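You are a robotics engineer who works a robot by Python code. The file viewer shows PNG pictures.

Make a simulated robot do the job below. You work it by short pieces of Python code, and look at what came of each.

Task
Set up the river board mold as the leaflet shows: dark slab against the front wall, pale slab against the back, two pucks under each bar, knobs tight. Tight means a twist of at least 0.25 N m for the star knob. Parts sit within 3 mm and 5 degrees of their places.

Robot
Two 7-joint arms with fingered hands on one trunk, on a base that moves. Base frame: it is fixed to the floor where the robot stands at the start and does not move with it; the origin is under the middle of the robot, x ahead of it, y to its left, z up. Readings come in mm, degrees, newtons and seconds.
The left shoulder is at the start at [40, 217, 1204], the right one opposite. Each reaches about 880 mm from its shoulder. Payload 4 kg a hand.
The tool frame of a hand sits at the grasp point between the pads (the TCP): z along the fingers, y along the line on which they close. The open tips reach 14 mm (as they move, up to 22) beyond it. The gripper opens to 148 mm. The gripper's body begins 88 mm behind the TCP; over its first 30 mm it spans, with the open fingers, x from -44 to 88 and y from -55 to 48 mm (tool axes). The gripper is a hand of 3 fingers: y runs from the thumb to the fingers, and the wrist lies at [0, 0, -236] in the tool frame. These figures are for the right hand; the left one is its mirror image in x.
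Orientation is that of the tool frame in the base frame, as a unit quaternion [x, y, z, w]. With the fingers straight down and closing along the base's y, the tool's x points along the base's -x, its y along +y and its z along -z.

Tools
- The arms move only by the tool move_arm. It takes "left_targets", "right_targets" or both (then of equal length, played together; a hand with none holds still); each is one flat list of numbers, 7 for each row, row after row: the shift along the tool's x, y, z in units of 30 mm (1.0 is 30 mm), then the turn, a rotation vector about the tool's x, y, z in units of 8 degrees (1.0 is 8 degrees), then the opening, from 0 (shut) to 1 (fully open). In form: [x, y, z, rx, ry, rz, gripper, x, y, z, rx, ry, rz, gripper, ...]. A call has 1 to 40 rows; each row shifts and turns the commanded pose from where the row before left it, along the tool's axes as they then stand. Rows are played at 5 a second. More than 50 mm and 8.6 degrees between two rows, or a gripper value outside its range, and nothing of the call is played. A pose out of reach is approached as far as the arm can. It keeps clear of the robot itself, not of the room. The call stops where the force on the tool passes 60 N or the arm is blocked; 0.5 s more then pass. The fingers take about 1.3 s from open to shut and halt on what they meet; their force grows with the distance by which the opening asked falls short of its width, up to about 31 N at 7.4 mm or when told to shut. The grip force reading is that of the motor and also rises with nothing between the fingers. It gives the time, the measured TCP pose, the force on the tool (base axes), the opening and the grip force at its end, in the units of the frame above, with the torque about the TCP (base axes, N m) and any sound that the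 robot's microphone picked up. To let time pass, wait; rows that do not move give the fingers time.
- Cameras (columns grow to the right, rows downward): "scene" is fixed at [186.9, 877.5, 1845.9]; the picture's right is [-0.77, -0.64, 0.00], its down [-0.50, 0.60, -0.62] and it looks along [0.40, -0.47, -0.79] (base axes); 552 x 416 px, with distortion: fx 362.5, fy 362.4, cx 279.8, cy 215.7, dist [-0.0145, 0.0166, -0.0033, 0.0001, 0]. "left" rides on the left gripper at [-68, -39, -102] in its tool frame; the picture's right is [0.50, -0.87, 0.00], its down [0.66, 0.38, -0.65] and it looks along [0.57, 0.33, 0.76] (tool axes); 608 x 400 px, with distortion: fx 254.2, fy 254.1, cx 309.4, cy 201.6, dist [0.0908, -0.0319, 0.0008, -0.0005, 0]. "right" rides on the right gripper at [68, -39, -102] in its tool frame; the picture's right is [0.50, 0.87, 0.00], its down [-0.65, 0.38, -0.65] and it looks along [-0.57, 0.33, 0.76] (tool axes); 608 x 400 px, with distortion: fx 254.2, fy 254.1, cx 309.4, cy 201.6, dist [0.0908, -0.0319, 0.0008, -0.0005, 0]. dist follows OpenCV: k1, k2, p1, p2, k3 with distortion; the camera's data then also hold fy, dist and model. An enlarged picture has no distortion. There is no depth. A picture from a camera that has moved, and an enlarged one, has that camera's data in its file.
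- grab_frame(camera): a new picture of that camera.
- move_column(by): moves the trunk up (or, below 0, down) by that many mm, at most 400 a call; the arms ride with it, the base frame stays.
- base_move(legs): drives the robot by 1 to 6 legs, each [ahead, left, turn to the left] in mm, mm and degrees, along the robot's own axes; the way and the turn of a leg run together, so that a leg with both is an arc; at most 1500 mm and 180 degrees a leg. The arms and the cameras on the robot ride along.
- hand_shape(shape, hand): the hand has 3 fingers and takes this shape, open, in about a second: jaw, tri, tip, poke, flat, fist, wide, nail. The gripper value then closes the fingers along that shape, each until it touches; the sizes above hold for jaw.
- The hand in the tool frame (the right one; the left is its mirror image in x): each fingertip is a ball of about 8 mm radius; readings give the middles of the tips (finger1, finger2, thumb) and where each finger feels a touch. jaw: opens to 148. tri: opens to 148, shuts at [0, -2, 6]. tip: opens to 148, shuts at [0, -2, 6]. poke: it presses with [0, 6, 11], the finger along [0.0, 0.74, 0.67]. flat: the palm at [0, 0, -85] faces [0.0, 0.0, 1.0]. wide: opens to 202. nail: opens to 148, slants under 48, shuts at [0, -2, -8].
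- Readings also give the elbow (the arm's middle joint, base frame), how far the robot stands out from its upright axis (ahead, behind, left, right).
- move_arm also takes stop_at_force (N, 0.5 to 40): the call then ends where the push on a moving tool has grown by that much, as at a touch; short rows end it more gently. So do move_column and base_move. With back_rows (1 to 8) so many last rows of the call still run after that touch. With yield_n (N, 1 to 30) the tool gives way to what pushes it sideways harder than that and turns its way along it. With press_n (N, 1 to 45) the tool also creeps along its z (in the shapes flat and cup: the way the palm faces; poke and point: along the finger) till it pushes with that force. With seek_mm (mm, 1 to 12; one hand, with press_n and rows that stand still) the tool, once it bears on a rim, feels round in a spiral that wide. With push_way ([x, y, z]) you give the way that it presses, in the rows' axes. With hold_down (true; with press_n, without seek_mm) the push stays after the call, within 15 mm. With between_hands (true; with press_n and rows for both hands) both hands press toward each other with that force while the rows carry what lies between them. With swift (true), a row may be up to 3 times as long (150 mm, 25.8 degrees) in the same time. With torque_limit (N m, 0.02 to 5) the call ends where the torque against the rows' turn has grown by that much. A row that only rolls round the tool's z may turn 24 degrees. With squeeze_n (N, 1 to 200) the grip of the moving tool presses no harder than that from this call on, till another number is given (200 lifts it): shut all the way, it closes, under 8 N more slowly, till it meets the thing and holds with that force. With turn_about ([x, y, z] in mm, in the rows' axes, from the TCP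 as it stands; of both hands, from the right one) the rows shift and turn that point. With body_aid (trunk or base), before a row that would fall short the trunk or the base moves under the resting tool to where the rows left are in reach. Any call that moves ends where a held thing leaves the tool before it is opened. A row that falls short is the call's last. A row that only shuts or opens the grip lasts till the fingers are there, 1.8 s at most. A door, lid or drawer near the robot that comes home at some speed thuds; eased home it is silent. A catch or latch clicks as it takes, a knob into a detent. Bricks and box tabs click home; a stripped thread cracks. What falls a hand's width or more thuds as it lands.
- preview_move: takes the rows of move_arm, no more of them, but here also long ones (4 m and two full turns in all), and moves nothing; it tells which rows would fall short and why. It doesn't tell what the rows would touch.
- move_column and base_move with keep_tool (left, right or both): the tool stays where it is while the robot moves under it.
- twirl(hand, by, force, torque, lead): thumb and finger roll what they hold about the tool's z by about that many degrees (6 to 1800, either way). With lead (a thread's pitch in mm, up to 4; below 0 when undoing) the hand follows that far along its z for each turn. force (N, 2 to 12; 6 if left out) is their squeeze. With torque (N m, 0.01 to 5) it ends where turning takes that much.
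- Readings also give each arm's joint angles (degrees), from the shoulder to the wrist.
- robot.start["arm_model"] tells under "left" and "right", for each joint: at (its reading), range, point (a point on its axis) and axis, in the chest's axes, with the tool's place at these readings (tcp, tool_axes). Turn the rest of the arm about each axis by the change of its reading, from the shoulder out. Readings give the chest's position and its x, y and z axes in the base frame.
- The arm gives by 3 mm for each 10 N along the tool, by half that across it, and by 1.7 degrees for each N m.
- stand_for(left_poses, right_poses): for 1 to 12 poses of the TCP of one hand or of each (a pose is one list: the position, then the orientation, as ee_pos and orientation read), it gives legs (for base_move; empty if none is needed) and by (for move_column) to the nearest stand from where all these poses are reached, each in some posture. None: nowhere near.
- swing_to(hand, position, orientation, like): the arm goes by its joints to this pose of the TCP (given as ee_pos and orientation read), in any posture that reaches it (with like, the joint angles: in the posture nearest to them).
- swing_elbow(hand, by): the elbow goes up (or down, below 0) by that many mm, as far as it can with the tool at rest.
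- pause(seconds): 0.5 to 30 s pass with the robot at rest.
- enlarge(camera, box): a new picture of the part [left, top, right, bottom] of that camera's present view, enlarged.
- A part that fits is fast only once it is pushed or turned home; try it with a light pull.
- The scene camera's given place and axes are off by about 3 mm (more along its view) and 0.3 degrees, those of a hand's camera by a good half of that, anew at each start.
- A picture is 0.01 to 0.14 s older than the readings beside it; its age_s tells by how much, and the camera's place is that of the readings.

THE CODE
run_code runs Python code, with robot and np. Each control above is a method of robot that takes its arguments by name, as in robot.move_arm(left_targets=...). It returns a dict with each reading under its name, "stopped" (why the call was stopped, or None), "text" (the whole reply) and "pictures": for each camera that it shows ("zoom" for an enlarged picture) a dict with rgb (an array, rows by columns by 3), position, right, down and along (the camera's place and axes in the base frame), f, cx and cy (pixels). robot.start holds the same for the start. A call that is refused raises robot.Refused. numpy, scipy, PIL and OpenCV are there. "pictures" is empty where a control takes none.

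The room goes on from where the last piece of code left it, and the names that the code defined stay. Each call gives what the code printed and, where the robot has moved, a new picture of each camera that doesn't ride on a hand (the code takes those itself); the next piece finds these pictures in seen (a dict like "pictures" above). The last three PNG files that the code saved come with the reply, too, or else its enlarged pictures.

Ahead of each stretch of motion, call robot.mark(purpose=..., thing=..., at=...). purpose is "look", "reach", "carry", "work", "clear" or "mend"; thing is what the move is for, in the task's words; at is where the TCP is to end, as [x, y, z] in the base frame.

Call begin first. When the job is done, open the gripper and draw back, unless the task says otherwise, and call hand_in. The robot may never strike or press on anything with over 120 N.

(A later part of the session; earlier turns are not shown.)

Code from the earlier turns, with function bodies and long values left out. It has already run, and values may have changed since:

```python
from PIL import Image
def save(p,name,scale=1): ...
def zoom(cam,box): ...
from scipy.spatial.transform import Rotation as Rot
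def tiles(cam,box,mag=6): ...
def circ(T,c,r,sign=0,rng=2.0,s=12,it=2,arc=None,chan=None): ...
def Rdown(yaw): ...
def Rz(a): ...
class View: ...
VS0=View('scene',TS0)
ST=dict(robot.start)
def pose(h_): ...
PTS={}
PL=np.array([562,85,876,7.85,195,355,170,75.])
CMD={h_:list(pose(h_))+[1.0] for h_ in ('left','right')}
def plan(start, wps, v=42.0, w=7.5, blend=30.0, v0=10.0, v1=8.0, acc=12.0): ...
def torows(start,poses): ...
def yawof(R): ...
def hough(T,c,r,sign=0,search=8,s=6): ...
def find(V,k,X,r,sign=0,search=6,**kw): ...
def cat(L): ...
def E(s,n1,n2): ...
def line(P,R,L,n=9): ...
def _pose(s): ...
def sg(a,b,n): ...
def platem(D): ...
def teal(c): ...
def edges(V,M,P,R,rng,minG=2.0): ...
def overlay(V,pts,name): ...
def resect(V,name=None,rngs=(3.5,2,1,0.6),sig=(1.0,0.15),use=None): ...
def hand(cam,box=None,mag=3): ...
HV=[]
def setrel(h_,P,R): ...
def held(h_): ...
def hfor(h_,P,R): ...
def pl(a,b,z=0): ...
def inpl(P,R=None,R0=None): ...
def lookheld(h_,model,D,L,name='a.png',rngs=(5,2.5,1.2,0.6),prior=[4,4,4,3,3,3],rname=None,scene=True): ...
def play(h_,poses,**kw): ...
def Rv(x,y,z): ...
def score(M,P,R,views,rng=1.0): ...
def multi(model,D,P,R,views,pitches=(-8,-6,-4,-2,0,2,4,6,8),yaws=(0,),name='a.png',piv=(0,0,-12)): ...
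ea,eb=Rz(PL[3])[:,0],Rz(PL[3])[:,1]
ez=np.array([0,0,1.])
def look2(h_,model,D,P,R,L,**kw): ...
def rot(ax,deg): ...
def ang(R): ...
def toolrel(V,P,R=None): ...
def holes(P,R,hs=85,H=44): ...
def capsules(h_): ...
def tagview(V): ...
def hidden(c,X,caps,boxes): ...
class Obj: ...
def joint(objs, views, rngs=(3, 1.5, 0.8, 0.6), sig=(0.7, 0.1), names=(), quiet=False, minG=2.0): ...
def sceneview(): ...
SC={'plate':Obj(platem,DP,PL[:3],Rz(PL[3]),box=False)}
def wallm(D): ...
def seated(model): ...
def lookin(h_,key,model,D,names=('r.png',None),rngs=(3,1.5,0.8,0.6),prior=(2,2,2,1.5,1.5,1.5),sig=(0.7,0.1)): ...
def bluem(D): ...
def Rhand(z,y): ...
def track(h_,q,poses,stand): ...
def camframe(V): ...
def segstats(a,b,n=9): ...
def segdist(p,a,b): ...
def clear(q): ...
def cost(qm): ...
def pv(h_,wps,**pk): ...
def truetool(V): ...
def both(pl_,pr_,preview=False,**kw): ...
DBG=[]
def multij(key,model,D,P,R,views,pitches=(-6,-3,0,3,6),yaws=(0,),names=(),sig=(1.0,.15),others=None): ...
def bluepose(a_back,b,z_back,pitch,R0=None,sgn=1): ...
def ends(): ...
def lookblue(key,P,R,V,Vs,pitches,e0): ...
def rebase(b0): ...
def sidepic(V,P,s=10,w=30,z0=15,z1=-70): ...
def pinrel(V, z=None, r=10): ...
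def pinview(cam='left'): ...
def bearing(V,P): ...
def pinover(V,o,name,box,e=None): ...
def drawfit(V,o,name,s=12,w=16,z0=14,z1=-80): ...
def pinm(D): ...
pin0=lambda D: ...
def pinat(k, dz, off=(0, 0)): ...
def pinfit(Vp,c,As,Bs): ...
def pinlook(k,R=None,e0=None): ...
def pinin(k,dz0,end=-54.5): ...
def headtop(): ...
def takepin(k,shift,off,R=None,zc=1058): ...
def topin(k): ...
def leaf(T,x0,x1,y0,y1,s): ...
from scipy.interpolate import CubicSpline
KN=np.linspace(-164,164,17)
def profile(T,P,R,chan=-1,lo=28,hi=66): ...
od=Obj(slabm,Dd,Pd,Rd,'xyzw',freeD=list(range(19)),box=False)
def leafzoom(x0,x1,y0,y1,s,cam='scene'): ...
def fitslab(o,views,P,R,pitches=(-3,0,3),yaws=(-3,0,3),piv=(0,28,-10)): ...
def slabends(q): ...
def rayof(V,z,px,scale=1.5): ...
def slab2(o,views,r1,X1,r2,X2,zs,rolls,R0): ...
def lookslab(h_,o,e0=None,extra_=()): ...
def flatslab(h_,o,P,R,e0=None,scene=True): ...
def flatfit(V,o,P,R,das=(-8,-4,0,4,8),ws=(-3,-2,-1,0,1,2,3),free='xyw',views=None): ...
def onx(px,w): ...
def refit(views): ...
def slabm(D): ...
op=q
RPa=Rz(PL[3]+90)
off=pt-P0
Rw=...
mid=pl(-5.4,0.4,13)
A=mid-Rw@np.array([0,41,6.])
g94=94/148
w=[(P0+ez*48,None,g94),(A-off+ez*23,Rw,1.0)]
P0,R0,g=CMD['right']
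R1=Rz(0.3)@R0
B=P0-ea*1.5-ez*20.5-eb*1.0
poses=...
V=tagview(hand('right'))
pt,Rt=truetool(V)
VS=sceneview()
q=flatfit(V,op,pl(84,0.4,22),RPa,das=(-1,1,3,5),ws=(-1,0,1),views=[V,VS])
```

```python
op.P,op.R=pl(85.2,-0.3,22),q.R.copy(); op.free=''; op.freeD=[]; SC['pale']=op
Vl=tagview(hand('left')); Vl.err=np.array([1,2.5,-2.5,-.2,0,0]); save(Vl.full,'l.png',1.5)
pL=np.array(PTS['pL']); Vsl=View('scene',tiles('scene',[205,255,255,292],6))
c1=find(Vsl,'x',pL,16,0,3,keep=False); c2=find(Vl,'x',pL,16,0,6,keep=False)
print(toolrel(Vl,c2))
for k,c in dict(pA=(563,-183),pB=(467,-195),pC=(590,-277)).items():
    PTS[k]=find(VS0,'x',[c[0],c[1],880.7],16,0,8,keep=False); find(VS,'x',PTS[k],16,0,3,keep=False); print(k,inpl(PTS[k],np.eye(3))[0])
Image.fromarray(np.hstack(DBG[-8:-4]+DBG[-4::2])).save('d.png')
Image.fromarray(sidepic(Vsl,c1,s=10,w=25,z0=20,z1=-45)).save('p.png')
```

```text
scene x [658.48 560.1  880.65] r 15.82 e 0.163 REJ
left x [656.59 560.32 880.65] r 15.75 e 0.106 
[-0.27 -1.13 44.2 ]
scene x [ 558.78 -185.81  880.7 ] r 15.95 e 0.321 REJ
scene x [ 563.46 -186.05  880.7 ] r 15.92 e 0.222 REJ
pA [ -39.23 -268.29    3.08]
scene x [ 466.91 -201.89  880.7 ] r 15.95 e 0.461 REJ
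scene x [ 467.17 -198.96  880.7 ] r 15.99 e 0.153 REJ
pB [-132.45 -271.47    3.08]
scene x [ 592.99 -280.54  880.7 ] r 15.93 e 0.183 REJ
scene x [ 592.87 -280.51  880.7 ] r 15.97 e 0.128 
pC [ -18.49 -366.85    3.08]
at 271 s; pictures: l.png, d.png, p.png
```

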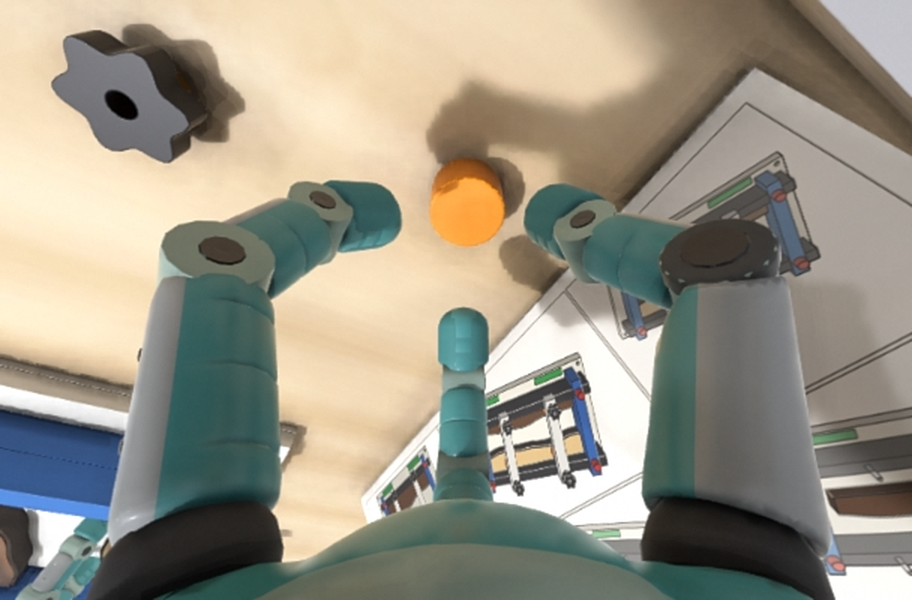

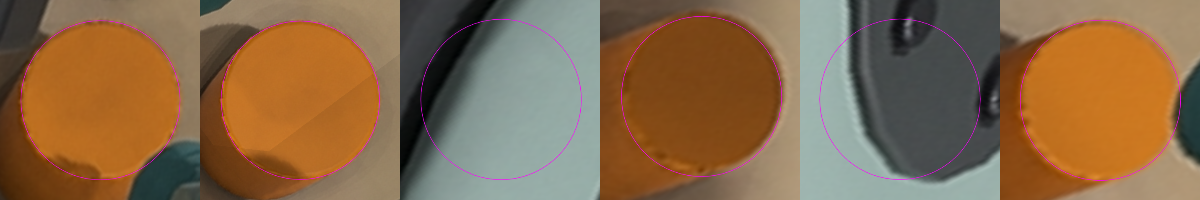

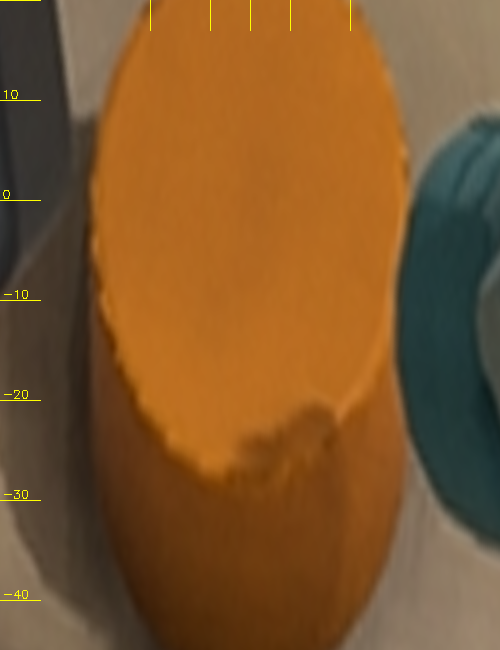

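```python
PTS['pA']=np.array([563.46,-186.05,880.7]); PTS['pB']=np.array([467.17,-198.96,880.7]); PTS['pC']=np.array([592.87,-280.51,880.7])
R188=Rdown(PL[3]+180); g56=56/148
P0,R0,g=CMD['right']; t=PTS['pB']+[0,0,3.5]-np.array([1,0,4.])
wr=[(P0-ea*7+ez*4,None,None),(P0-ea*8+ez*95,None,0.9),(t+[5,15,115],R188,g56),(t,R188,g56)]
pr_=plan(CMD['right'],wr,v=42,v0=5,v1=5,acc=9,blend=35)
Pl,Rl,gl=CMD['left']; tl=Pl+truetool(Vl)[1]@np.array([0.3,-0.8,42.5])
pl_=plan(CMD['left'],[(tl,None,None)],v=12,v0=5,v1=4,acc=4)
both(pl_,pr_,preview=True)
robot.mark(purpose='reach',thing='puck',at=list(PTS['pB'].round()))
both([list(CMD['left'])]*(len(pr_)-len(pl_))+pl_,pr_)
def puckrel(h_,e0=None,box=[215,70,400,235]):
    V=hand(h_,box,6); 
    if e0 is not None: V.err=np.array(e0,float)
    p,R=truetool(V); c=hough(V.T,p+R[:,2]*3,16,0,7); c,rr,e=circ(V.T,c,16,0,rng=1.0)
    pos=V.pose()[0]; c2=pos+(c-pos)*15.93/rr; rel=toolrel(V,c2)-[0,0,1]
    print(h_,'puck r',rr.round(2),'e',e.round(3),'top rel',rel); return rel,V
rl,_=puckrel('left'); rr_,_=puckrel('right'); Image.fromarray(np.hstack(DBG[-2:])).save('d.png')
VS=sceneview(); refit([VS]); z=zoom('scene',[262,135,412,270]); save(z,'s.png',1.8)
```

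```text
18 right hand would fall short: row 12, 13, 14 (row 12: joint 4 at its end (1 is at the shoulder); short by 21.0 mm and 1.0 degrees; the last pose is in reach with the trunk moved by 50.0 mm; with body_aid the robot looks for a place from which the rows are in reach)
left fingertips at the last pose, as now bent (base frame): [[626.0, 555.0, 876.0], [676.0, 534.0, 876.0], [669.0, 589.0, 876.0]]
right fingertips at the last pose, as now bent (base frame): [[435.0, -275.0, 877.0], [417.0, -134.0, 878.0], [550.0, -189.0, 878.0]]
left t 274.7 P [655.9 559.4 922.7] yaw 247.4 zdir [ 0.34 -0.07] err [ 0.8 -5.7 39.5] F [-0.5, -0.5, 0.5] M [-0.01, 0.0, 0.01] open 46.8 grip 0.2 
   tips [[-26.6, 15.4, 5.8], [27.2, 15.8, 6.6], [0.2, -32.7, 6.1]] q [81.7, 49.9, -80.8, 60.5, -130.8, 108.5, 34.2] elb [371.0, 533.9, 1167.0] stopped None
right t 274.7 P [ 501.3 -134.1 1002.7] yaw 186.0 zdir [3.95 0.45] err [ 35.1  64.9 122.5] F [0.4, -0.1, -0.1] M [-0.01, 0.01, 0.01] open 63.4 grip 0.1 
   tips [[34.3, 20.5, 5.8], [-34.7, 21.6, 6.2], [-0.7, -39.4, 6.3]] q [99.4, 51.6, -90.9, 144.5, -120.3, 108.6, 60.5] elb [505.5, -413.3, 1240.7] stopped None
   | right hand out of reach, approached as far as the arm can: row 12 (row 12: joint 4 at its end (1 is at the shoulder); short by 28.0 mm and 2.0 degrees) | left joints allow a turn about the tool's z of: [210.0, -150.0] | right joints allow a turn about the tool's z of: [150.0, -240.0]
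left puck r 16.28 e 0.317 top rel [ 1.91  2.3  -0.25]
right puck r 15.79 e 0.327 top rel [ 2.23 -4.62  3.32]
back [98.33  0.01 43.4 ] [89.99  0.    0.  ]  sd [0.12 0.04 0.02]
front [-97.53   0.23  43.4 ] [89.94  0.    0.  ]  sd [0.12 0.03 0.02]
blueL [  0.34 177.84  43.4 ] [-0.03  0.    0.  ]  sd [0.07 0.05 0.04]
blueR [   0.2  -177.71   43.4 ] [179.93   0.     0.  ]  sd [0.06 0.06 0.05]
dark [-85.11   0.85  22.  ] [-89.99   0.     0.  ]  sd [0.15 0.04 0.03]
pale [85.73 -1.27 22.  ] [90.11  0.    0.  ]  sd [0.13 0.04 0.03]
  view err [] [('s', 'plate', 97, 92), ('s', 'back', 105, 90), ('s', 'front', 129, 113), ('s', 'blueL', 124, 104), ('s', 'blueR', 120, 108), ('s', 'dark', 76, 76), ('s', 'pale', 156, 102)]
at 275 s; pictures: scene, d.png, s.png
```

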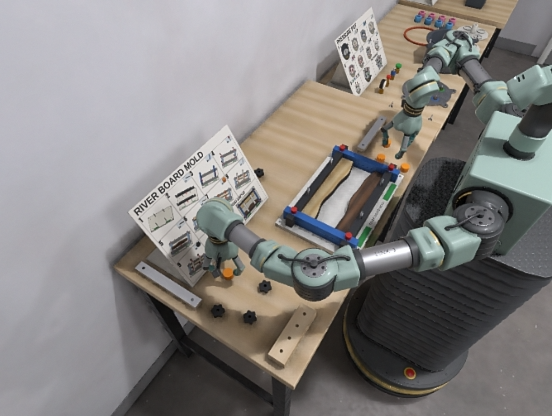

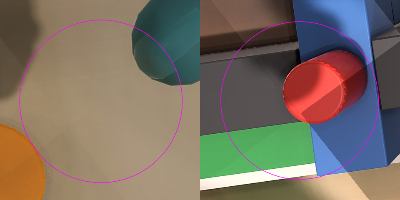

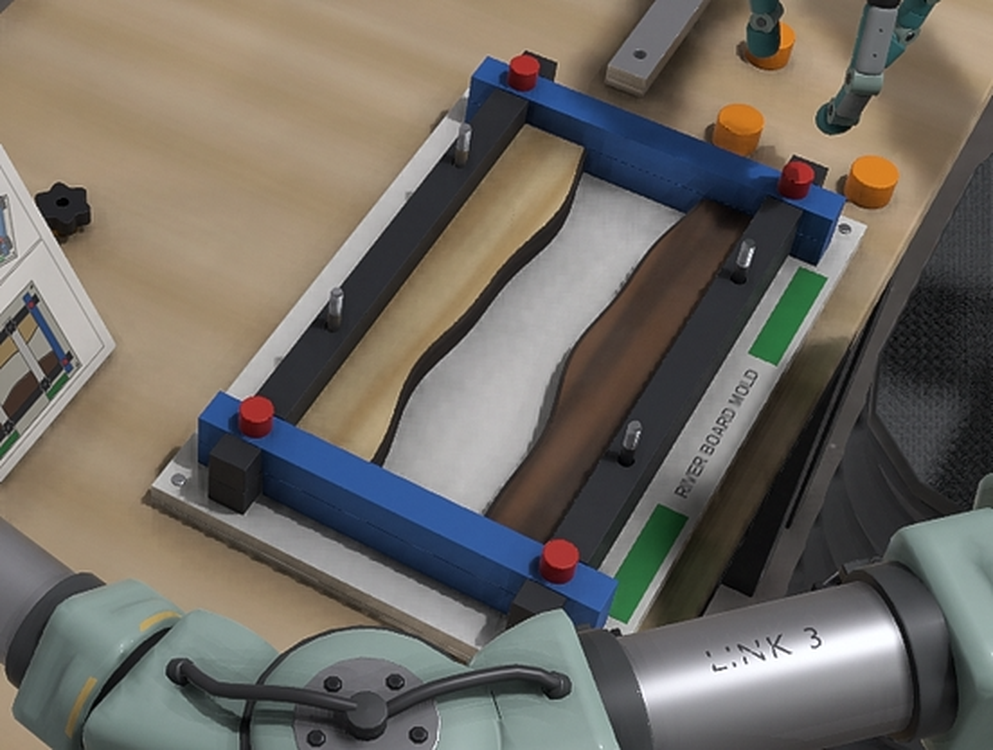

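```python
import re
def cmdpose(h_):
    t=robot.preview_move(**{h_+'_targets':[0,0,0,0,0,0,float(CMD[h_][2])]})['text']
    m=re.search(h_+r' fingertips at the last pose[^\[]*(\[\[.*?\]\])',t); T_=np.array(eval(m.group(1)))
    P,R=pose(h_); now=np.array(ST[h_+'_fingertips'])@R.T+P; print(h_,t.split('\n')[0][:150],'cmd-reading',(T_-now).round(1).tolist()); return (T_-now).mean(0)
dl=cmdpose('left'); dr=cmdpose('right')
L_=[[Pl,Rl,gl]]*(len(pr_)-len(pl_))+pl_; print(L_[11][0],pr_[11][0],pr_[10][0],yawof(pr_[11][1]),np.degrees(pr_[11][1][:2,2]))
print(ST['text'][-900:])
```

```text
left every row is in reach cmd-reading [[-0.5, -1.4, 2.3], [0.0, -0.4, 2.8], [-0.7, -1.5, 2.4]]
right every row is in reach cmd-reading [[0.1, 1.3, -2.5], [1.3, -0.2, -2.0], [0.2, 0.2, -1.1]]
[654.26715434 564.6446569  925.65044272] [ 485.43701662 -157.19763589  995.7529137 ] [ 503.76541703 -122.79859651  996.83593327] 187.49395494399113 [2.11905517 0.19401391]

right_orientation: [0.743, -0.669, 0.023, -0.026]
right_wrist_force: [0.4, -0.1, -0.1]
right_moment: [-0.01, 0.01, 0.01]
right_opening: 63.4
right_grip_force: 0.1
right_shape: jaw
right_fingertips: [[34.3, 20.5, 5.8], [-34.7, 21.6, 6.2], [-0.7, -39.4, 6.3]]
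right_joint angles: [99.4, 51.6, -90.9, 144.5, -120.3, 108.6, 60.5]
right_elbow: [505.5, -413.3, 1240.7]
right hand out of reach, approached as far as the arm can: row 12 (row 12: joint 4 at its end (1 is at the shoulder); short by 28.0 mm and 2.0 degrees)
left joints allow a turn about the tool's z of: [210.0, -150.0]
right joints allow a turn about the tool's z of: [150.0, -240.0]
trunk travel left (down, up): [-372.0, 134.0]
robot x, y, heading: [147.6, 21.8, 8.8]
stands out: [635.0, 276.0, 555.0, 548.0]
chest position: [154.2, 21.7, 1197.8]
chest axes: [[0.9888, 0.1494, -0.0045], [-0.1494, 0.9888, -0.0007], [0.0043, 0.0014, 1.0]]
at 275 s; pictures: scene
```

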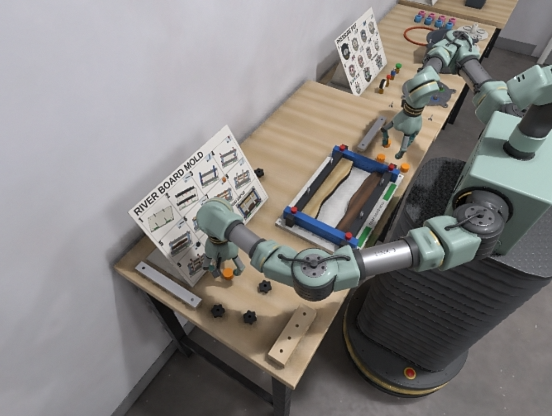

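```python
def tipsat(h_,d):
    t=robot.preview_move(**{h_+'_targets':[d[0]/30,d[1]/30,d[2]/30,0,0,0,float(CMD[h_][2])]})['text']
    m=re.search(h_+r' fingertips at the last pose[^\[]*(\[\[.*?\]\])',t); return np.array(eval(m.group(1))).mean(0)
def sync(h_):
    A=[tipsat(h_,np.eye(3)[i]*1500) for i in range(3)]; B=[tipsat(h_,-np.eye(3)[i]*1500) for i in range(3)]
    M=np.stack([(a-b)/3000 for a,b in zip(A,B)],1); U,_,Vt=np.linalg.svd(M); R=U@Vt
    P=np.mean(A+B,0)-R@np.mean(ST[h_+'_fingertips'],0)
    print('sync',h_,'dP',(P-CMD[h_][0]).round(1),'dR',np.degrees(Rot.from_matrix(R@CMD[h_][1].T).as_rotvec()).round(2),'reading-cmd',(pose(h_)[0]-P).round(1),np.degrees(Rot.from_matrix(pose(h_)[1]@R.T).as_rotvec()).round(2))
    CMD[h_]=[P,R,CMD[h_][2]]
CMD['left']=[L_[11][0],L_[11][1],gl]; CMD['right']=[*pose('right'),63/148]
sync('left'); sync('right')
for tilt in (6,8,10,12):
    Rt8=rot(eb,tilt)@R188; t=PTS['pB']+[0,0,2.0]+[0,0,-1]
    print(tilt,Rt8[:,2].round(2),pv('right',[(t+[10,5,75],rot(eb,tilt+5)@R188,g56),(t,Rt8,g56)],v=30,v0=6,v1=5,acc=8,blend=30))
```

```text
sync left dP [ 1.3 -6.4 -0.7] dR [-0.08 -0.16 -0.38] reading-cmd [ 0.4  1.2 -2.3] [ 0.02 -0.18 -0.22]
sync right dP [ 0.5  0.2 -1.8] dR [ 0.04 -0.01  0.16] reading-cmd [-0.5 -0.2  1.8] [-0.04  0.01 -0.16]
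6 [-0.1  -0.01 -0.99] (9, 'every row is in reach')
8 [-0.14 -0.02 -0.99] (9, 'every row is in reach')
10 [-0.17 -0.02 -0.98] (9, 'every row is in reach')
12 [-0.21 -0.03 -0.98] (9, 'every row is in reach')
at 275 s; pictures: scene
```

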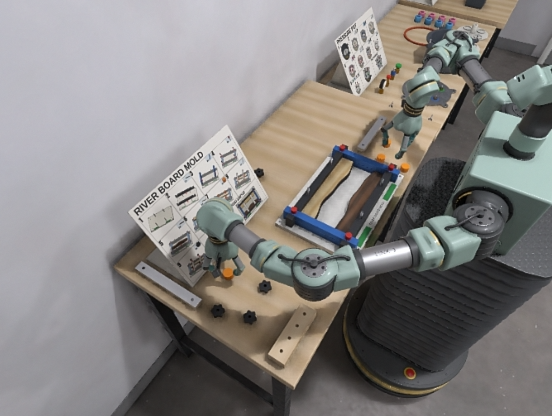

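```python
Rt8=rot(eb,6.5)@R188; t=PTS['pB']+[0,0,1.5]-np.array([-2.5,0.5,2.5])
pr_=plan(CMD['right'],[(t+[10,5,75],rot(eb,11)@R188,g56),(t,Rt8,g56)],v=30,v0=6,v1=5,acc=8,blend=30)
Pl,Rl,gl=CMD['left']; tl=Pl+truetool(Vl)[1]@np.array([0.3,-0.8,42.5])
pl_=plan(CMD['left'],[(tl,None,None)],v=12,v0=5,v1=4,acc=4)
pl_=[list(CMD['left'])]*(len(pr_)-len(pl_))+pl_
def okboth(pl_,pr_):
    n=max(len(pl_),len(pr_)); pl_=pl_+[pl_[-1]]*(n-len(pl_)); pr_=pr_+[pr_[-1]]*(n-len(pr_))
    t=robot.preview_move(left_targets=torows(CMD['left'],pl_),right_targets=torows(CMD['right'],pr_))['text']
    if not t.startswith('every row is in reach'): raise RuntimeError(t)
def okgo(h_,wps,**pk):
    kw=pk.pop('kw',{}); hold=pk.pop('hold',0); poses=plan(CMD[h_],wps,**pk); poses+=[poses[-1]]*hold
    t=robot.preview_move(**{h_+'_targets':torows(CMD[h_],poses[:40])})['text']
    if not t.startswith('every row is in reach'): raise RuntimeError(t)
    return play(h_,poses,**kw)
okboth(pl_,pr_); both(pl_,pr_)
rl,_=puckrel('left'); rr_,Vr=puckrel('right'); Image.fromarray(np.hstack(DBG[-2:])).save('d.png'); save(Vr.full,'r.png',1.5)
```

```text
left t 277.0 P [655.2 560.2 883. ] yaw 247.4 zdir [ 0.31 -0.18] err [-1.2  1.5  0.5] F [0.5, 0.1, 0.5] M [0.0, 0.0, -0.01] open 46.8 grip 0.1 
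   tips [[-26.6, 15.4, 5.8], [27.2, 15.8, 6.6], [0.2, -32.7, 6.1]] q [76.9, 48.7, -79.3, 58.1, -129.9, 103.3, 35.5] elb [371.3, 532.5, 1143.6] stopped None
right t 277.0 P [ 469.2 -199.2  881.3] yaw 187.89 zdir [-6.36 -0.68] err [-0.5  0.3  1.6] F [-0.7, -0.4, -0.1] M [-0.01, 0.01, -0.01] open 55.8 grip 0.0 
   tips [[30.8, 18.0, 5.9], [-30.5, 18.5, 6.2], [0.0, -36.3, 5.8]] q [83.9, 63.4, -103.5, 141.4, -130.4, 97.8, 49.6] elb [452.6, -469.9, 1170.6] stopped None
   | left joints allow a turn about the tool's z of: [210.0, -150.0] | right joints allow a turn about the tool's z of: [160.0, -240.0]
left puck r 15.68 e 0.075 top rel [ 0.31 -0.61  3.66]
right puck r 16.2 e 0.052 top rel [ 0.18 -0.53  0.25]
at 277 s; pictures: scene, d.png, r.png
```

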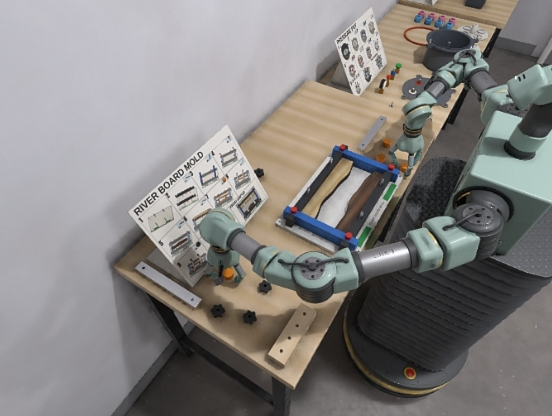

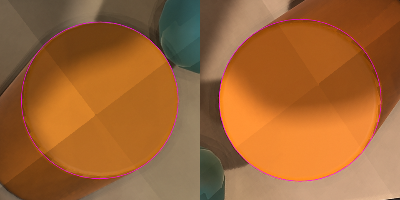

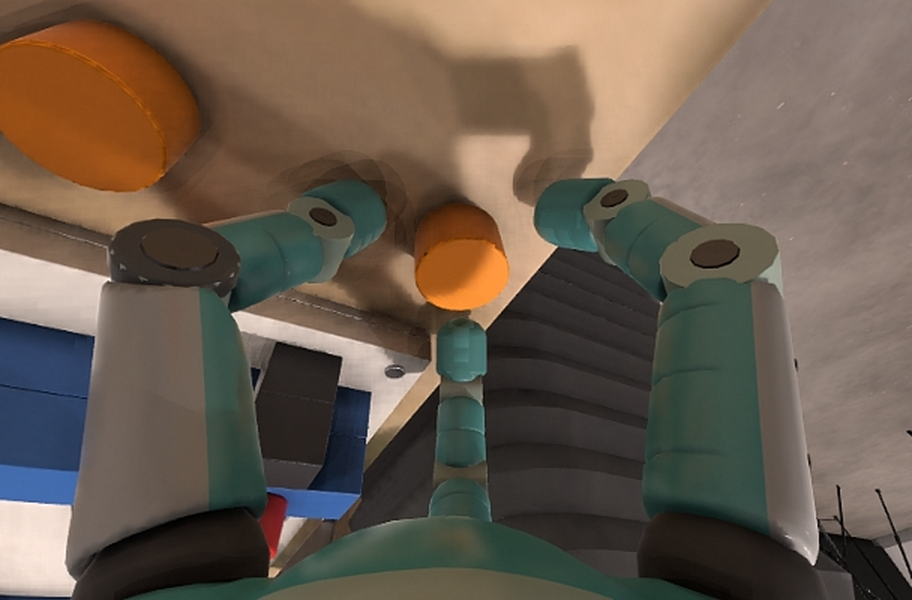

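```python
Pl,Rl,_=CMD['left']; Pr,Rr,_=CMD['right']
Pl2=Pl+Rl@np.array([0.3,-0.4,2.3]); Pr2=Pr+Rr@np.array([0.1,-0.3,0])
both([[Pl2,Rl,0.25]]+[[Pl2,Rl,0]]*4,[[Pr2,Rr,0.3]]+[[Pr2,Rr,0]]*4)
if min(ST['left_grip_force'],ST['right_grip_force'])<20: both([[Pl2,Rl,0]]*3,[[Pr2,Rr,0]]*3)
rl,_=puckrel('left'); rr_,Vr=puckrel('right'); Image.fromarray(np.hstack(DBG[-2:])).save('d.png'); save(Vr.full,'r.png',1.5)
```

```text
left t 279.8 P [656.7 559.7 880.5] yaw 247.4 zdir [ 0.2  -0.16] err [-0.1  0.7  0.3] F [0.2, -0.3, -0.4] M [-0.01, 0.04, 0.06] open 29.1 grip 30.6 
   tips [[-17.4, 10.6, 5.2], [17.5, 9.8, 5.3], [0.4, -19.9, 4.6]] q [76.7, 48.4, -79.3, 57.6, -129.8, 102.9, 35.3] elb [377.1, 531.0, 1143.5] stopped None
right t 279.8 P [ 467.3 -199.4  880.4] yaw 187.88 zdir [-6.51 -0.85] err [-2.7  0.1  0.7] F [-0.8, -0.8, 0.2] M [0.01, 0.0, 0.03] open 26.6 grip 30.9 
   tips [[18.4, 11.5, 5.1], [-17.0, 10.5, 4.6], [0.3, -20.5, 4.9]] q [83.7, 63.1, -103.5, 141.3, -130.5, 97.8, 49.9] elb [454.0, -467.5, 1168.5] stopped None
   | left_mean force: [0.18, 0.17, 0.0] | left_touch: [[-14.5, 9.1, 5.0], [12.8, 7.8, 4.9], [-1.3, -16.4, 5.0]] | right_mean force: [-0.11, 0.01, -0.03] | right_touch: [[13.9, 7.4, 4.7], [-14.2, 8.5, 4.6], [-0.2, -16.1, 5.9]] | left joints allow a turn about the tool's z of: [210.0, -150.0] | right joints allow a turn about the tool's z of: [160.0, -240.0]
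left puck r 16.32 e 0.1 top rel [-1.83  0.16 -0.49]
right puck r 16.66 e 0.096 top rel [ 0.35 -0.11 -2.45]
at 280 s; pictures: scene, d.png, r.png
```

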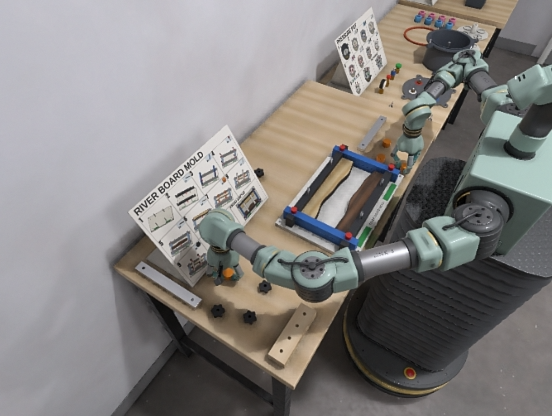

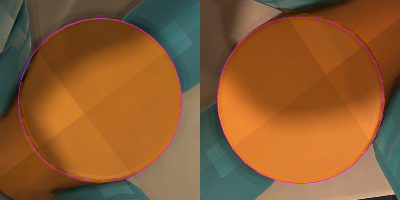

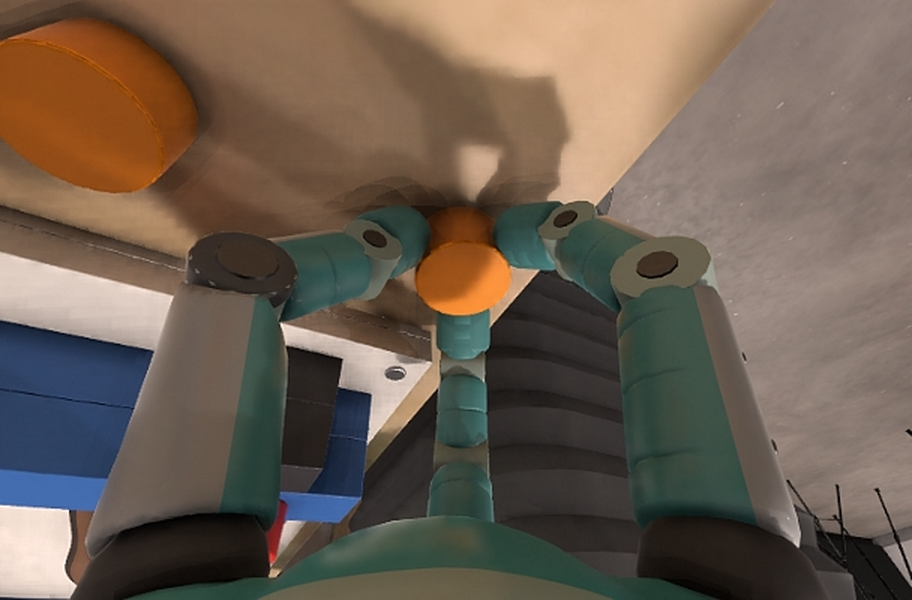

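```python
PK={'BL':(62.6,85),'BR':(62.6,-85),'FL':(-62.3,85),'FR':(-62.3,-85)}
OFF={'left':np.array([2,-0.3,0.5]),'right':np.array([-1,0.5,2.])}
def puckpose(h_,k,rel,R,dz,back=0):
    a,b=PK[k]; return pl(a-np.sign(a)*back,b,44+dz)-R@rel-OFF[h_]
Pl,Rl,_=CMD['left']; Pr,Rr,_=CMD['right']
Rl2=Rdown(PL[3]+240); tl=puckpose('left','BL',rl,Rl2,10,3); tr=puckpose('right','FR',rr_,Rr,10,3)
pl_=plan(CMD['left'],[(Pl+[0,-5,110],None,0),([tl[0],tl[1],995],Rl2,0),(tl,Rl2,0)],v=42,v0=6,v1=5,acc=9,blend=35)
pr_=plan(CMD['right'],[(Pr+[12,0,108],rot(eb,12)@R188,0),([tr[0],tr[1],992],Rr,0),(tr,Rr,0)],v=30,v0=6,v1=5,acc=8,blend=30)
print(len(pl_),len(pr_)); okboth(pl_,pr_)
robot.mark(purpose='carry',thing='puck',at=list(pl(*PK['BL'],44).round()))
n=max(len(pl_),len(pr_))+1; both(pl_+[pl_[-1]]*(n-len(pl_)),pr_+[pr_[-1]]*(n-len(pr_)))
E0={'left':np.array([.7,2.5,-2.5,-.2,.05,0]),'right':np.array([0,.7,.3,.1,0,0])}
def selfloc(h_,name=None,views=()):
    V=tagview(hand(h_)); V.err=E0[h_].copy(); joint(SC,[V]+list(views),rngs=(3,1.5,.8),sig=(2,.2),quiet=name is None,names=(name,) if name else ()); return V
def pucklook(h_,name=None):
    V=selfloc(h_,name); rel,Vp=puckrel(h_,V.err); pt,Rt=truetool(V); X=pt+Rt@rel
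    print('   err',V.err.round(2),'true-cmd',(pt-CMD[h_][0]).round(1),'puck top',inpl(X,np.eye(3))[0]); return X,rel,V
Xl,rl,Vl=pucklook('left','l.png'); Xr,rr_,Vr=pucklook('right','r.png')
```

```text
18 16
left t 283.8 P [606.7 176.2 928.8] yaw 247.99 zdir [-0.02 -0.11] err [-0.7 -1.3 -1.8] F [0.3, -0.5, 0.2] M [-0.01, 0.03, 0.0] open 29.1 grip 31.3 
   tips [[-17.4, 10.6, 5.2], [16.9, 9.8, 5.5], [-0.4, -19.8, 3.5]] q [77.0, 25.4, -78.1, 103.5, -142.3, 121.9, 93.4] elb [466.9, 419.3, 1134.0] stopped None
right t 283.8 P [513.5  -7.5 929.3] yaw 188.05 zdir [-6.59 -0.79] err [-0.6 -0.2  2.1] F [-0.1, -0.4, -0.5] M [-0.01, -0.01, 0.02] open 26.5 grip 30.8 
   tips [[16.3, 11.7, 4.6], [-17.0, 10.5, 4.6], [0.3, -20.5, 4.9]] q [87.5, 28.0, -94.6, 123.6, -121.0, 103.2, 63.8] elb [575.7, -281.6, 1185.7] stopped None
   | left_touch: [[-13.4, 8.4, 5.1], [13.0, 8.0, 5.0], [-1.1, -15.8, 4.8]] | right_touch: [[13.9, 8.2, 4.4], [-14.2, 8.2, 5.0], [0.3, -15.9, 5.9]] | left joints allow a turn about the tool's z of: [280.0, -90.0] | right joints allow a turn about the tool's z of: [140.0, -240.0]
  view err [[2.22, 2.54, -3.19, -0.09, -0.03, 0.04]] [('l', 'plate', 12, 5), ('l', 'back', 45, 35), ('l', 'front', 9, 4), ('l', 'blueL', 31, 23), ('l', 'blueR', 13, 11), ('l', 'dark', 32, 32), ('l', 'pale', 65, 55)]
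left puck r 16.33 e 0.076 top rel [-1.97  0.16 -0.6 ]
   err [ 2.22  2.54 -3.19 -0.09 -0.03  0.04] true-cmd [ 1.3 -1.9  1. ] puck top [58.57 83.61 54.64]
  view err [[1.07, -0.59, 0.32, -0.12, -0.18, 0.05]] [('r', 'plate', 7, 1), ('r', 'back', 4, 1), ('r', 'front', 61, 34), ('r', 'blueL', 11, 9), ('r', 'blueR', 35, 20), ('r', 'dark', 51, 37), ('r', 'pale', 76, 31)]
right puck r 16.7 e 0.081 top rel [ 0.3  -0.28 -2.67]
   err [ 1.07 -0.59  0.32 -0.12 -0.18  0.05] true-cmd [-2.7  1.   1.2] puck top [-60.74 -84.21  53.42]
at 284 s; pictures: scene, l.png, r.png
```

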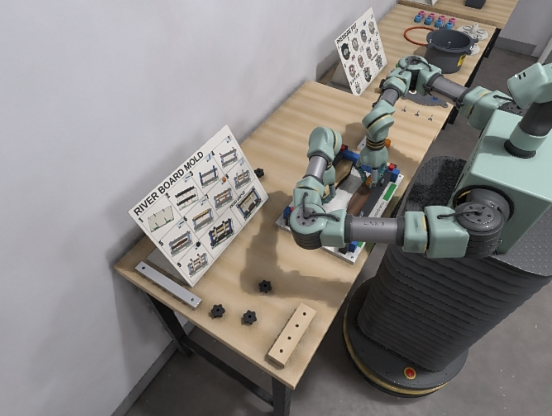

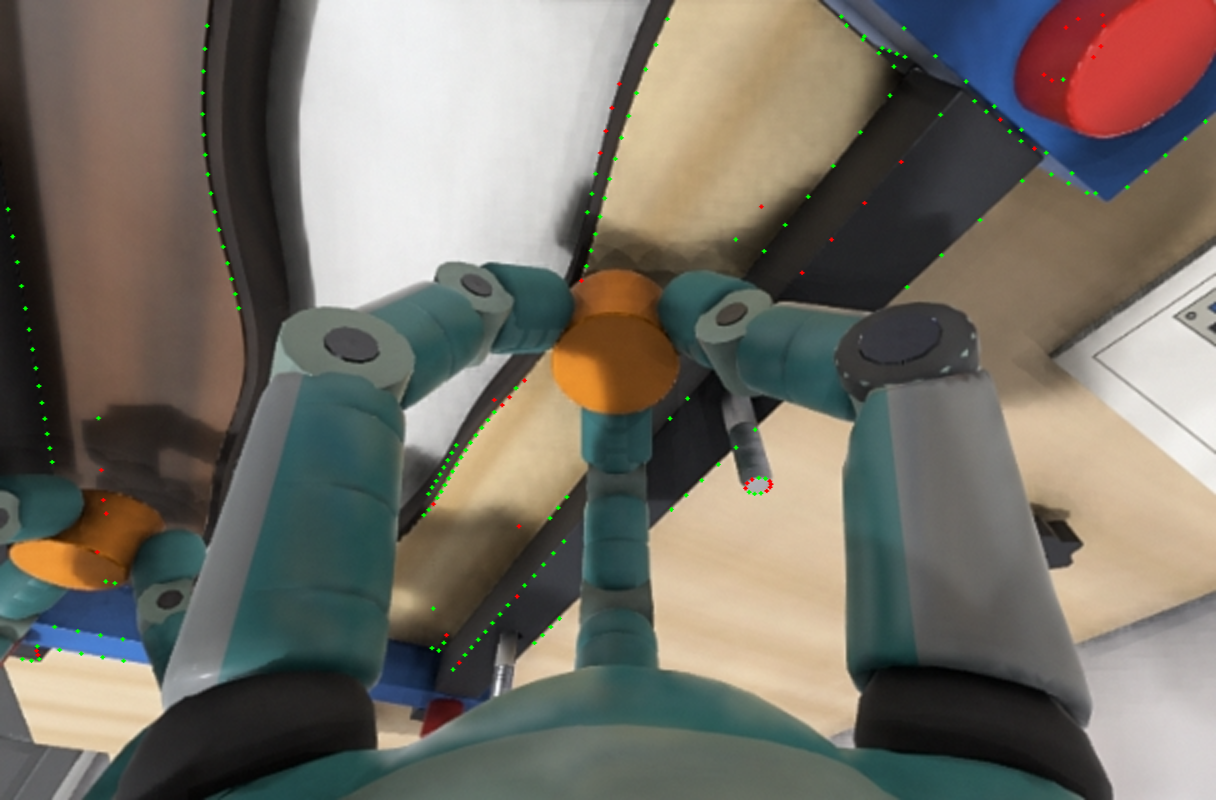

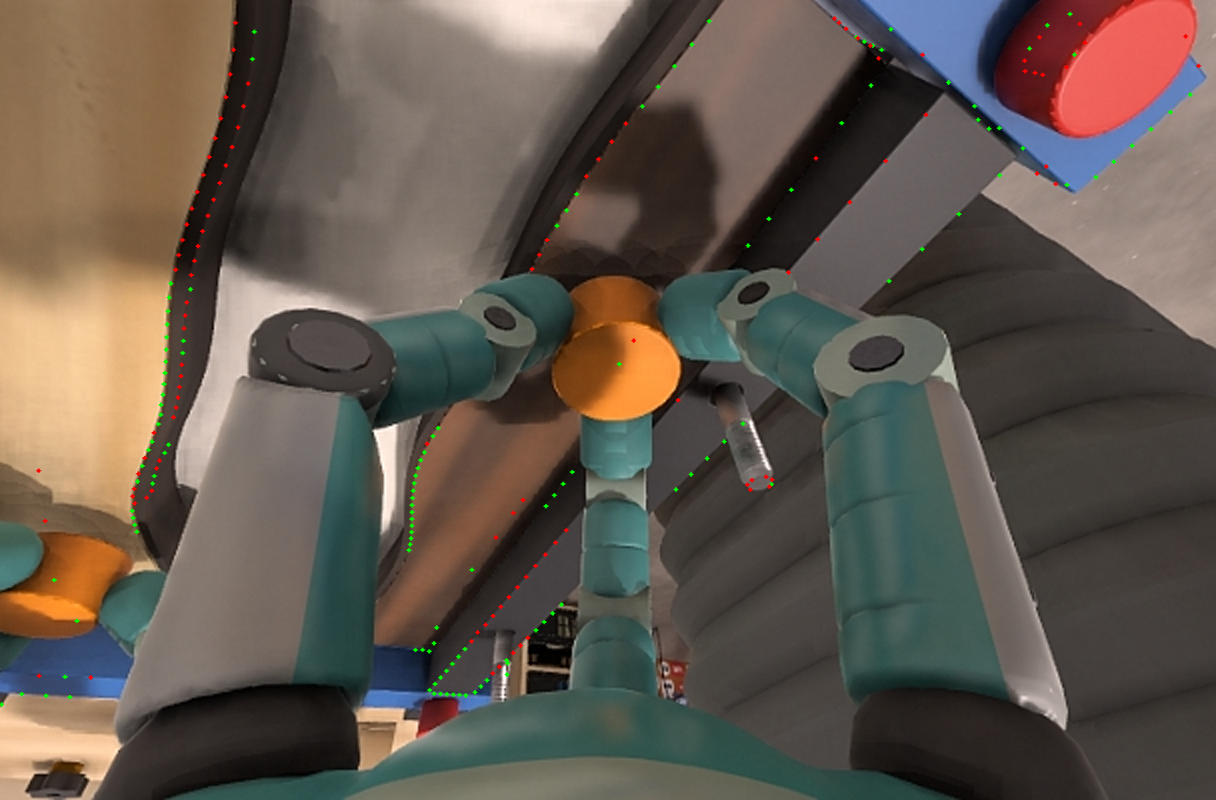

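```python
VSc=VS
def slabm(D):
    L,T=D[:2]; cs=CubicSpline(KN,D[2:]); up=[0,0,1]; o=[]; h=L/2
    for s in(-1,1):
        w=float(cs(s*164)); o.append(E(sg([s*h,1,0],[s*h,w-2,0],10),up,up))
    x=np.linspace(-161,161,70); t=np.stack([np.ones_like(x),cs(x,1),0*x],1); t/=np.linalg.norm(t,axis=1)[:,None]
    o.append(E((np.stack([x,cs(x),0*x],1),t,np.full(len(x),1.2)),up,up))
    return cat(o)
od.model=slabm; op.model=slabm
for k in('back','front','blueL','blueR','dark','pale'): SC[k].free='xyw'; SC[k].prior=np.array([1,1,1,1,1,.3])
od.free=op.free='xyzw'
joint(SC,[Vl,Vr,VSc],rngs=(1.5,1,.6),sig=(2,.2),names=('l.png','r.png'))
for k in SC: SC[k].free=''
for h_,V,rel in(('left',Vl,rl),('right',Vr,rr_)):
    pt,Rt=truetool(V); print(h_,inpl(pt+Rt@rel,np.eye(3))[0],(pt-CMD[h_][0]).round(1))
for V,k in((Vl,(97.5,85)),(Vr,(-97.5,-85))):
    for r_ in (2.5,3): c=find(V,'x',pl(*k,76.3),r_,0,2,keep=False); print(inpl(c,np.eye(3))[0])
Image.fromarray(np.hstack(DBG[-4:])).save('d.png')
```

```text
back [98.33  0.09 43.4 ] [89.98  0.    0.  ]  sd [0.09 0.04 0.02]
front [-97.55  -0.73  43.4 ] [89.95  0.    0.  ]  sd [0.09 0.03 0.02]
blueL [  0.34 177.83  43.4 ] [-0.03  0.    0.  ]  sd [0.06 0.05 0.03]
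blueR [   0.21 -177.7    43.4 ] [179.89   0.     0.  ]  sd [0.05 0.05 0.04]
dark [-85.03   0.46  21.66] [-89.99   0.     0.  ]  sd [0.11 0.04 0.1  0.02]
pale [85.73 -1.33 21.87] [90.09  0.    0.  ]  sd [0.11 0.05 0.13 0.02]
  view err [[2.22, 2.25, -3.17, -0.18, -0.03, 0.1], [0.61, -0.14, 0.16, 0.01, -0.09, 0.02]] [('l', 'plate', 12, 4), ('l', 'back', 43, 37), ('l', 'front', 9, 5), ('l', 'blueL', 30, 23), ('l', 'blueR', 11, 10), ('l', 'dark', 18, 18), ('l', 'pale', 38, 35), ('r', 'plate', 3, 0), ('r', 'back', 2, 0), ('r', 'front', 61, 42), ('r', 'blueL', 11, 6), ('r', 'blueR', 33, 23), ('r', 'dark', 35, 26), ('r', 'pale', 43, 30), ('s', 'plate', 97, 92), ('s', 'back', 109, 100), ('s', 'front', 120, 110), ('s', 'blueL', 121, 108), ('s', 'blueR', 120, 107), ('s', 'dark', 76, 76), ('s', 'pale', 77, 77)]
left [58.57 83.66 54.57] [ 1.3 -1.8  1. ]
right [-60.49 -84.08  53.63] [-2.5  1.2  1.4]
left x [644.79 182.88 953.92] r 2.95 e 0.021 
[97.07 84.92 76.3 ]
left x [644.8  182.89 953.92] r 2.95 e 0.022 
[97.07 84.92 76.3 ]
right x [476.71 -13.22 953.92] r 2.94 e 0.026 
[-96.58 -85.98  76.3 ]
right x [476.72 -13.21 953.92] r 2.94 e 0.025 
[-96.57 -85.98  76.3 ]
at 284 s; pictures: l.png, r.png, d.png
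```

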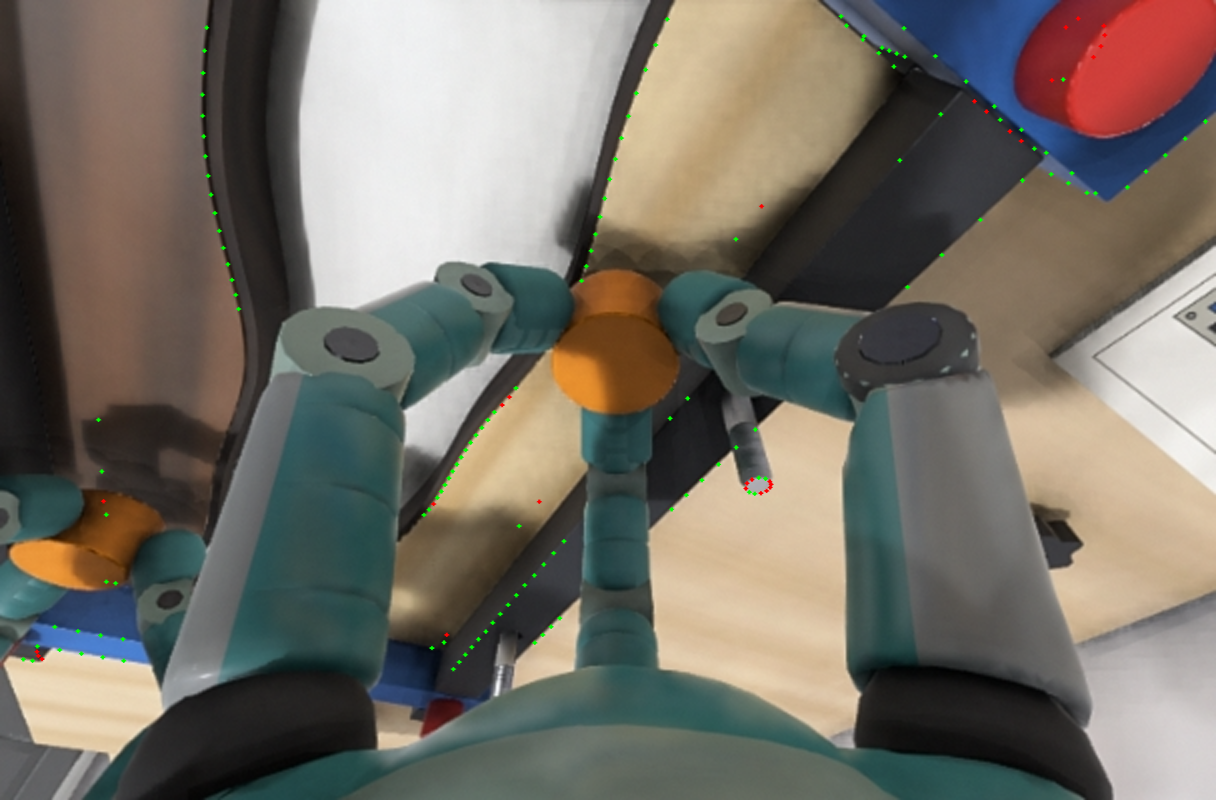

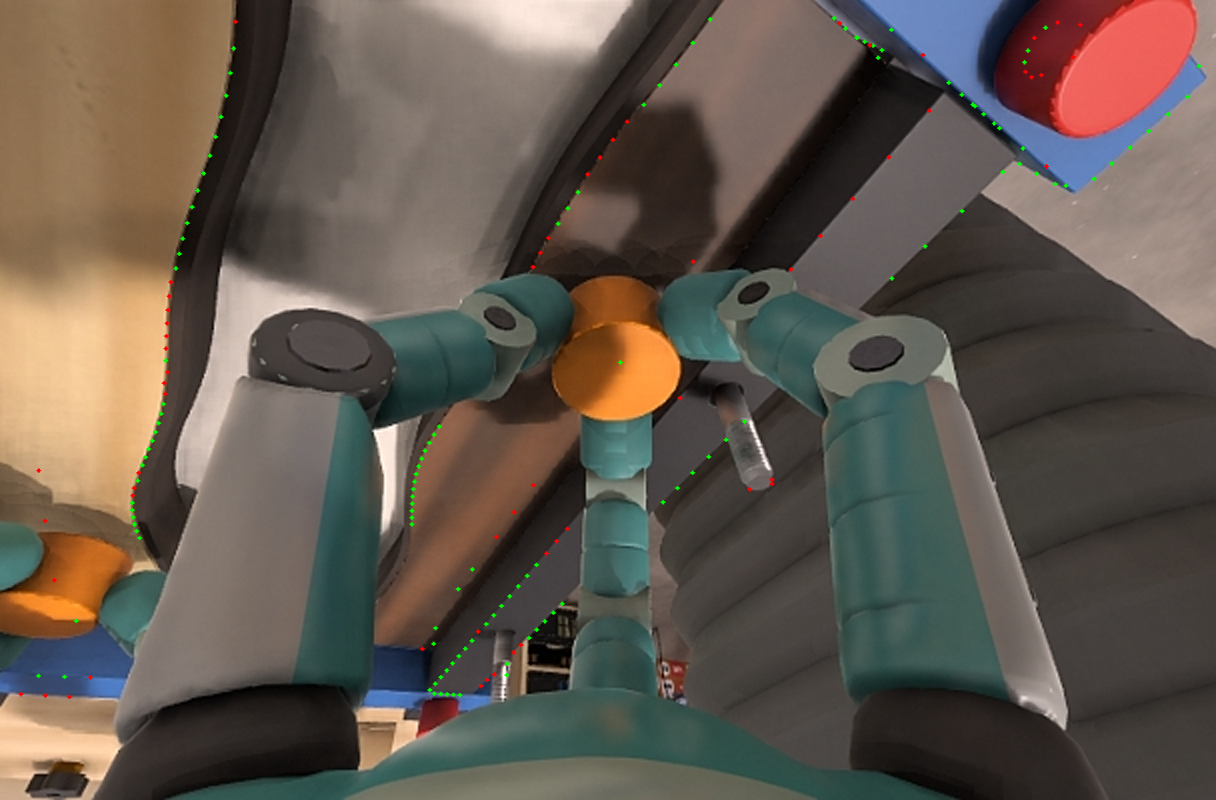

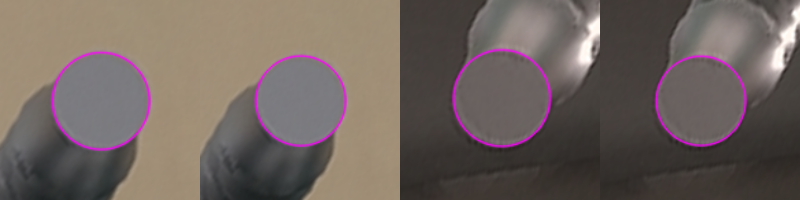

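```python
Pl,Rl,_=CMD['left']; Pr,Rr,_=CMD['right']
def dv(a,b,z): return ea*a+eb*b+ez*z
dl=dv(4.0,1.3,0); dr=dv(-1.5,-1.2,0)
L_=[[Pl+dl*f-ez*z,Rl,0] for f,z in((.6,1.5),(1,4),(1,7),(1,9.5),(1,11),(1,11))]
R_=[[Pr+dr*f-ez*z,Rr,0] for f,z in((.6,1.5),(1,4),(1,7),(1,9),(1,10.3),(1,10.3))]
both(L_,R_)
Xl,rl,Vl=pucklook('left'); Xr,rr_,Vr=pucklook('right'); save(Vl.full,'l.png',1.3); save(Vr.full,'r.png',1.3)
```

```text
left t 285.1 P [611.7 179.1 920.5] yaw 247.74 zdir [ 0.18 -0.27] err [ 0.5 -0.3  0.9] F [-1.1, 0.2, 2.4] M [-0.06, -0.04, -0.04] open 29.1 grip 31.2 
   tips [[-17.4, 10.6, 5.2], [16.9, 9.8, 5.5], [-0.4, -19.8, 3.5]] q [76.1, 25.5, -78.4, 102.3, -142.7, 120.6, 92.7] elb [465.4, 419.3, 1128.0] stopped None
right t 285.1 P [510.7  -9.  919. ] yaw 188.15 zdir [-6.69 -0.56] err [-2.  -0.3  2.1] F [-0.8, 0.7, 3.5] M [0.0, -0.02, 0.05] open 26.8 grip 30.9 
   tips [[16.3, 11.7, 4.6], [-18.0, 11.2, 5.0], [0.3, -20.5, 4.9]] q [86.4, 28.1, -95.4, 123.7, -122.2, 102.4, 64.1] elb [578.8, -282.1, 1179.5] stopped None
   | left_touch: [[-14.3, 7.3, 5.0], [14.0, 9.2, 4.8], [-1.1, -16.2, 4.6]] | right_touch: [[14.4, 8.3, 4.1], [-14.0, 7.5, 4.9], [0.0, -16.5, 5.9]] | left joints allow a turn about the tool's z of: [280.0, -90.0] | right joints allow a turn about the tool's z of: [140.0, -240.0]
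left puck r 16.35 e 0.089 top rel [-2.1   0.14 -0.72]
   err [ 1.04  2.48 -2.29 -0.25  0.11 -0.03] true-cmd [ 1.9 -0.9  3.1] puck top [63.15 85.9  45.83]
right puck r 16.65 e 0.064 top rel [-0.05  0.07 -2.32]
   err [-0.48 -0.06 -0.01  0.08 -0.14 -0.06] true-cmd [-2.7  1.5  2. ] puck top [-62.59 -84.56  43.56]
at 285 s; pictures: scene, l.png, r.png
```

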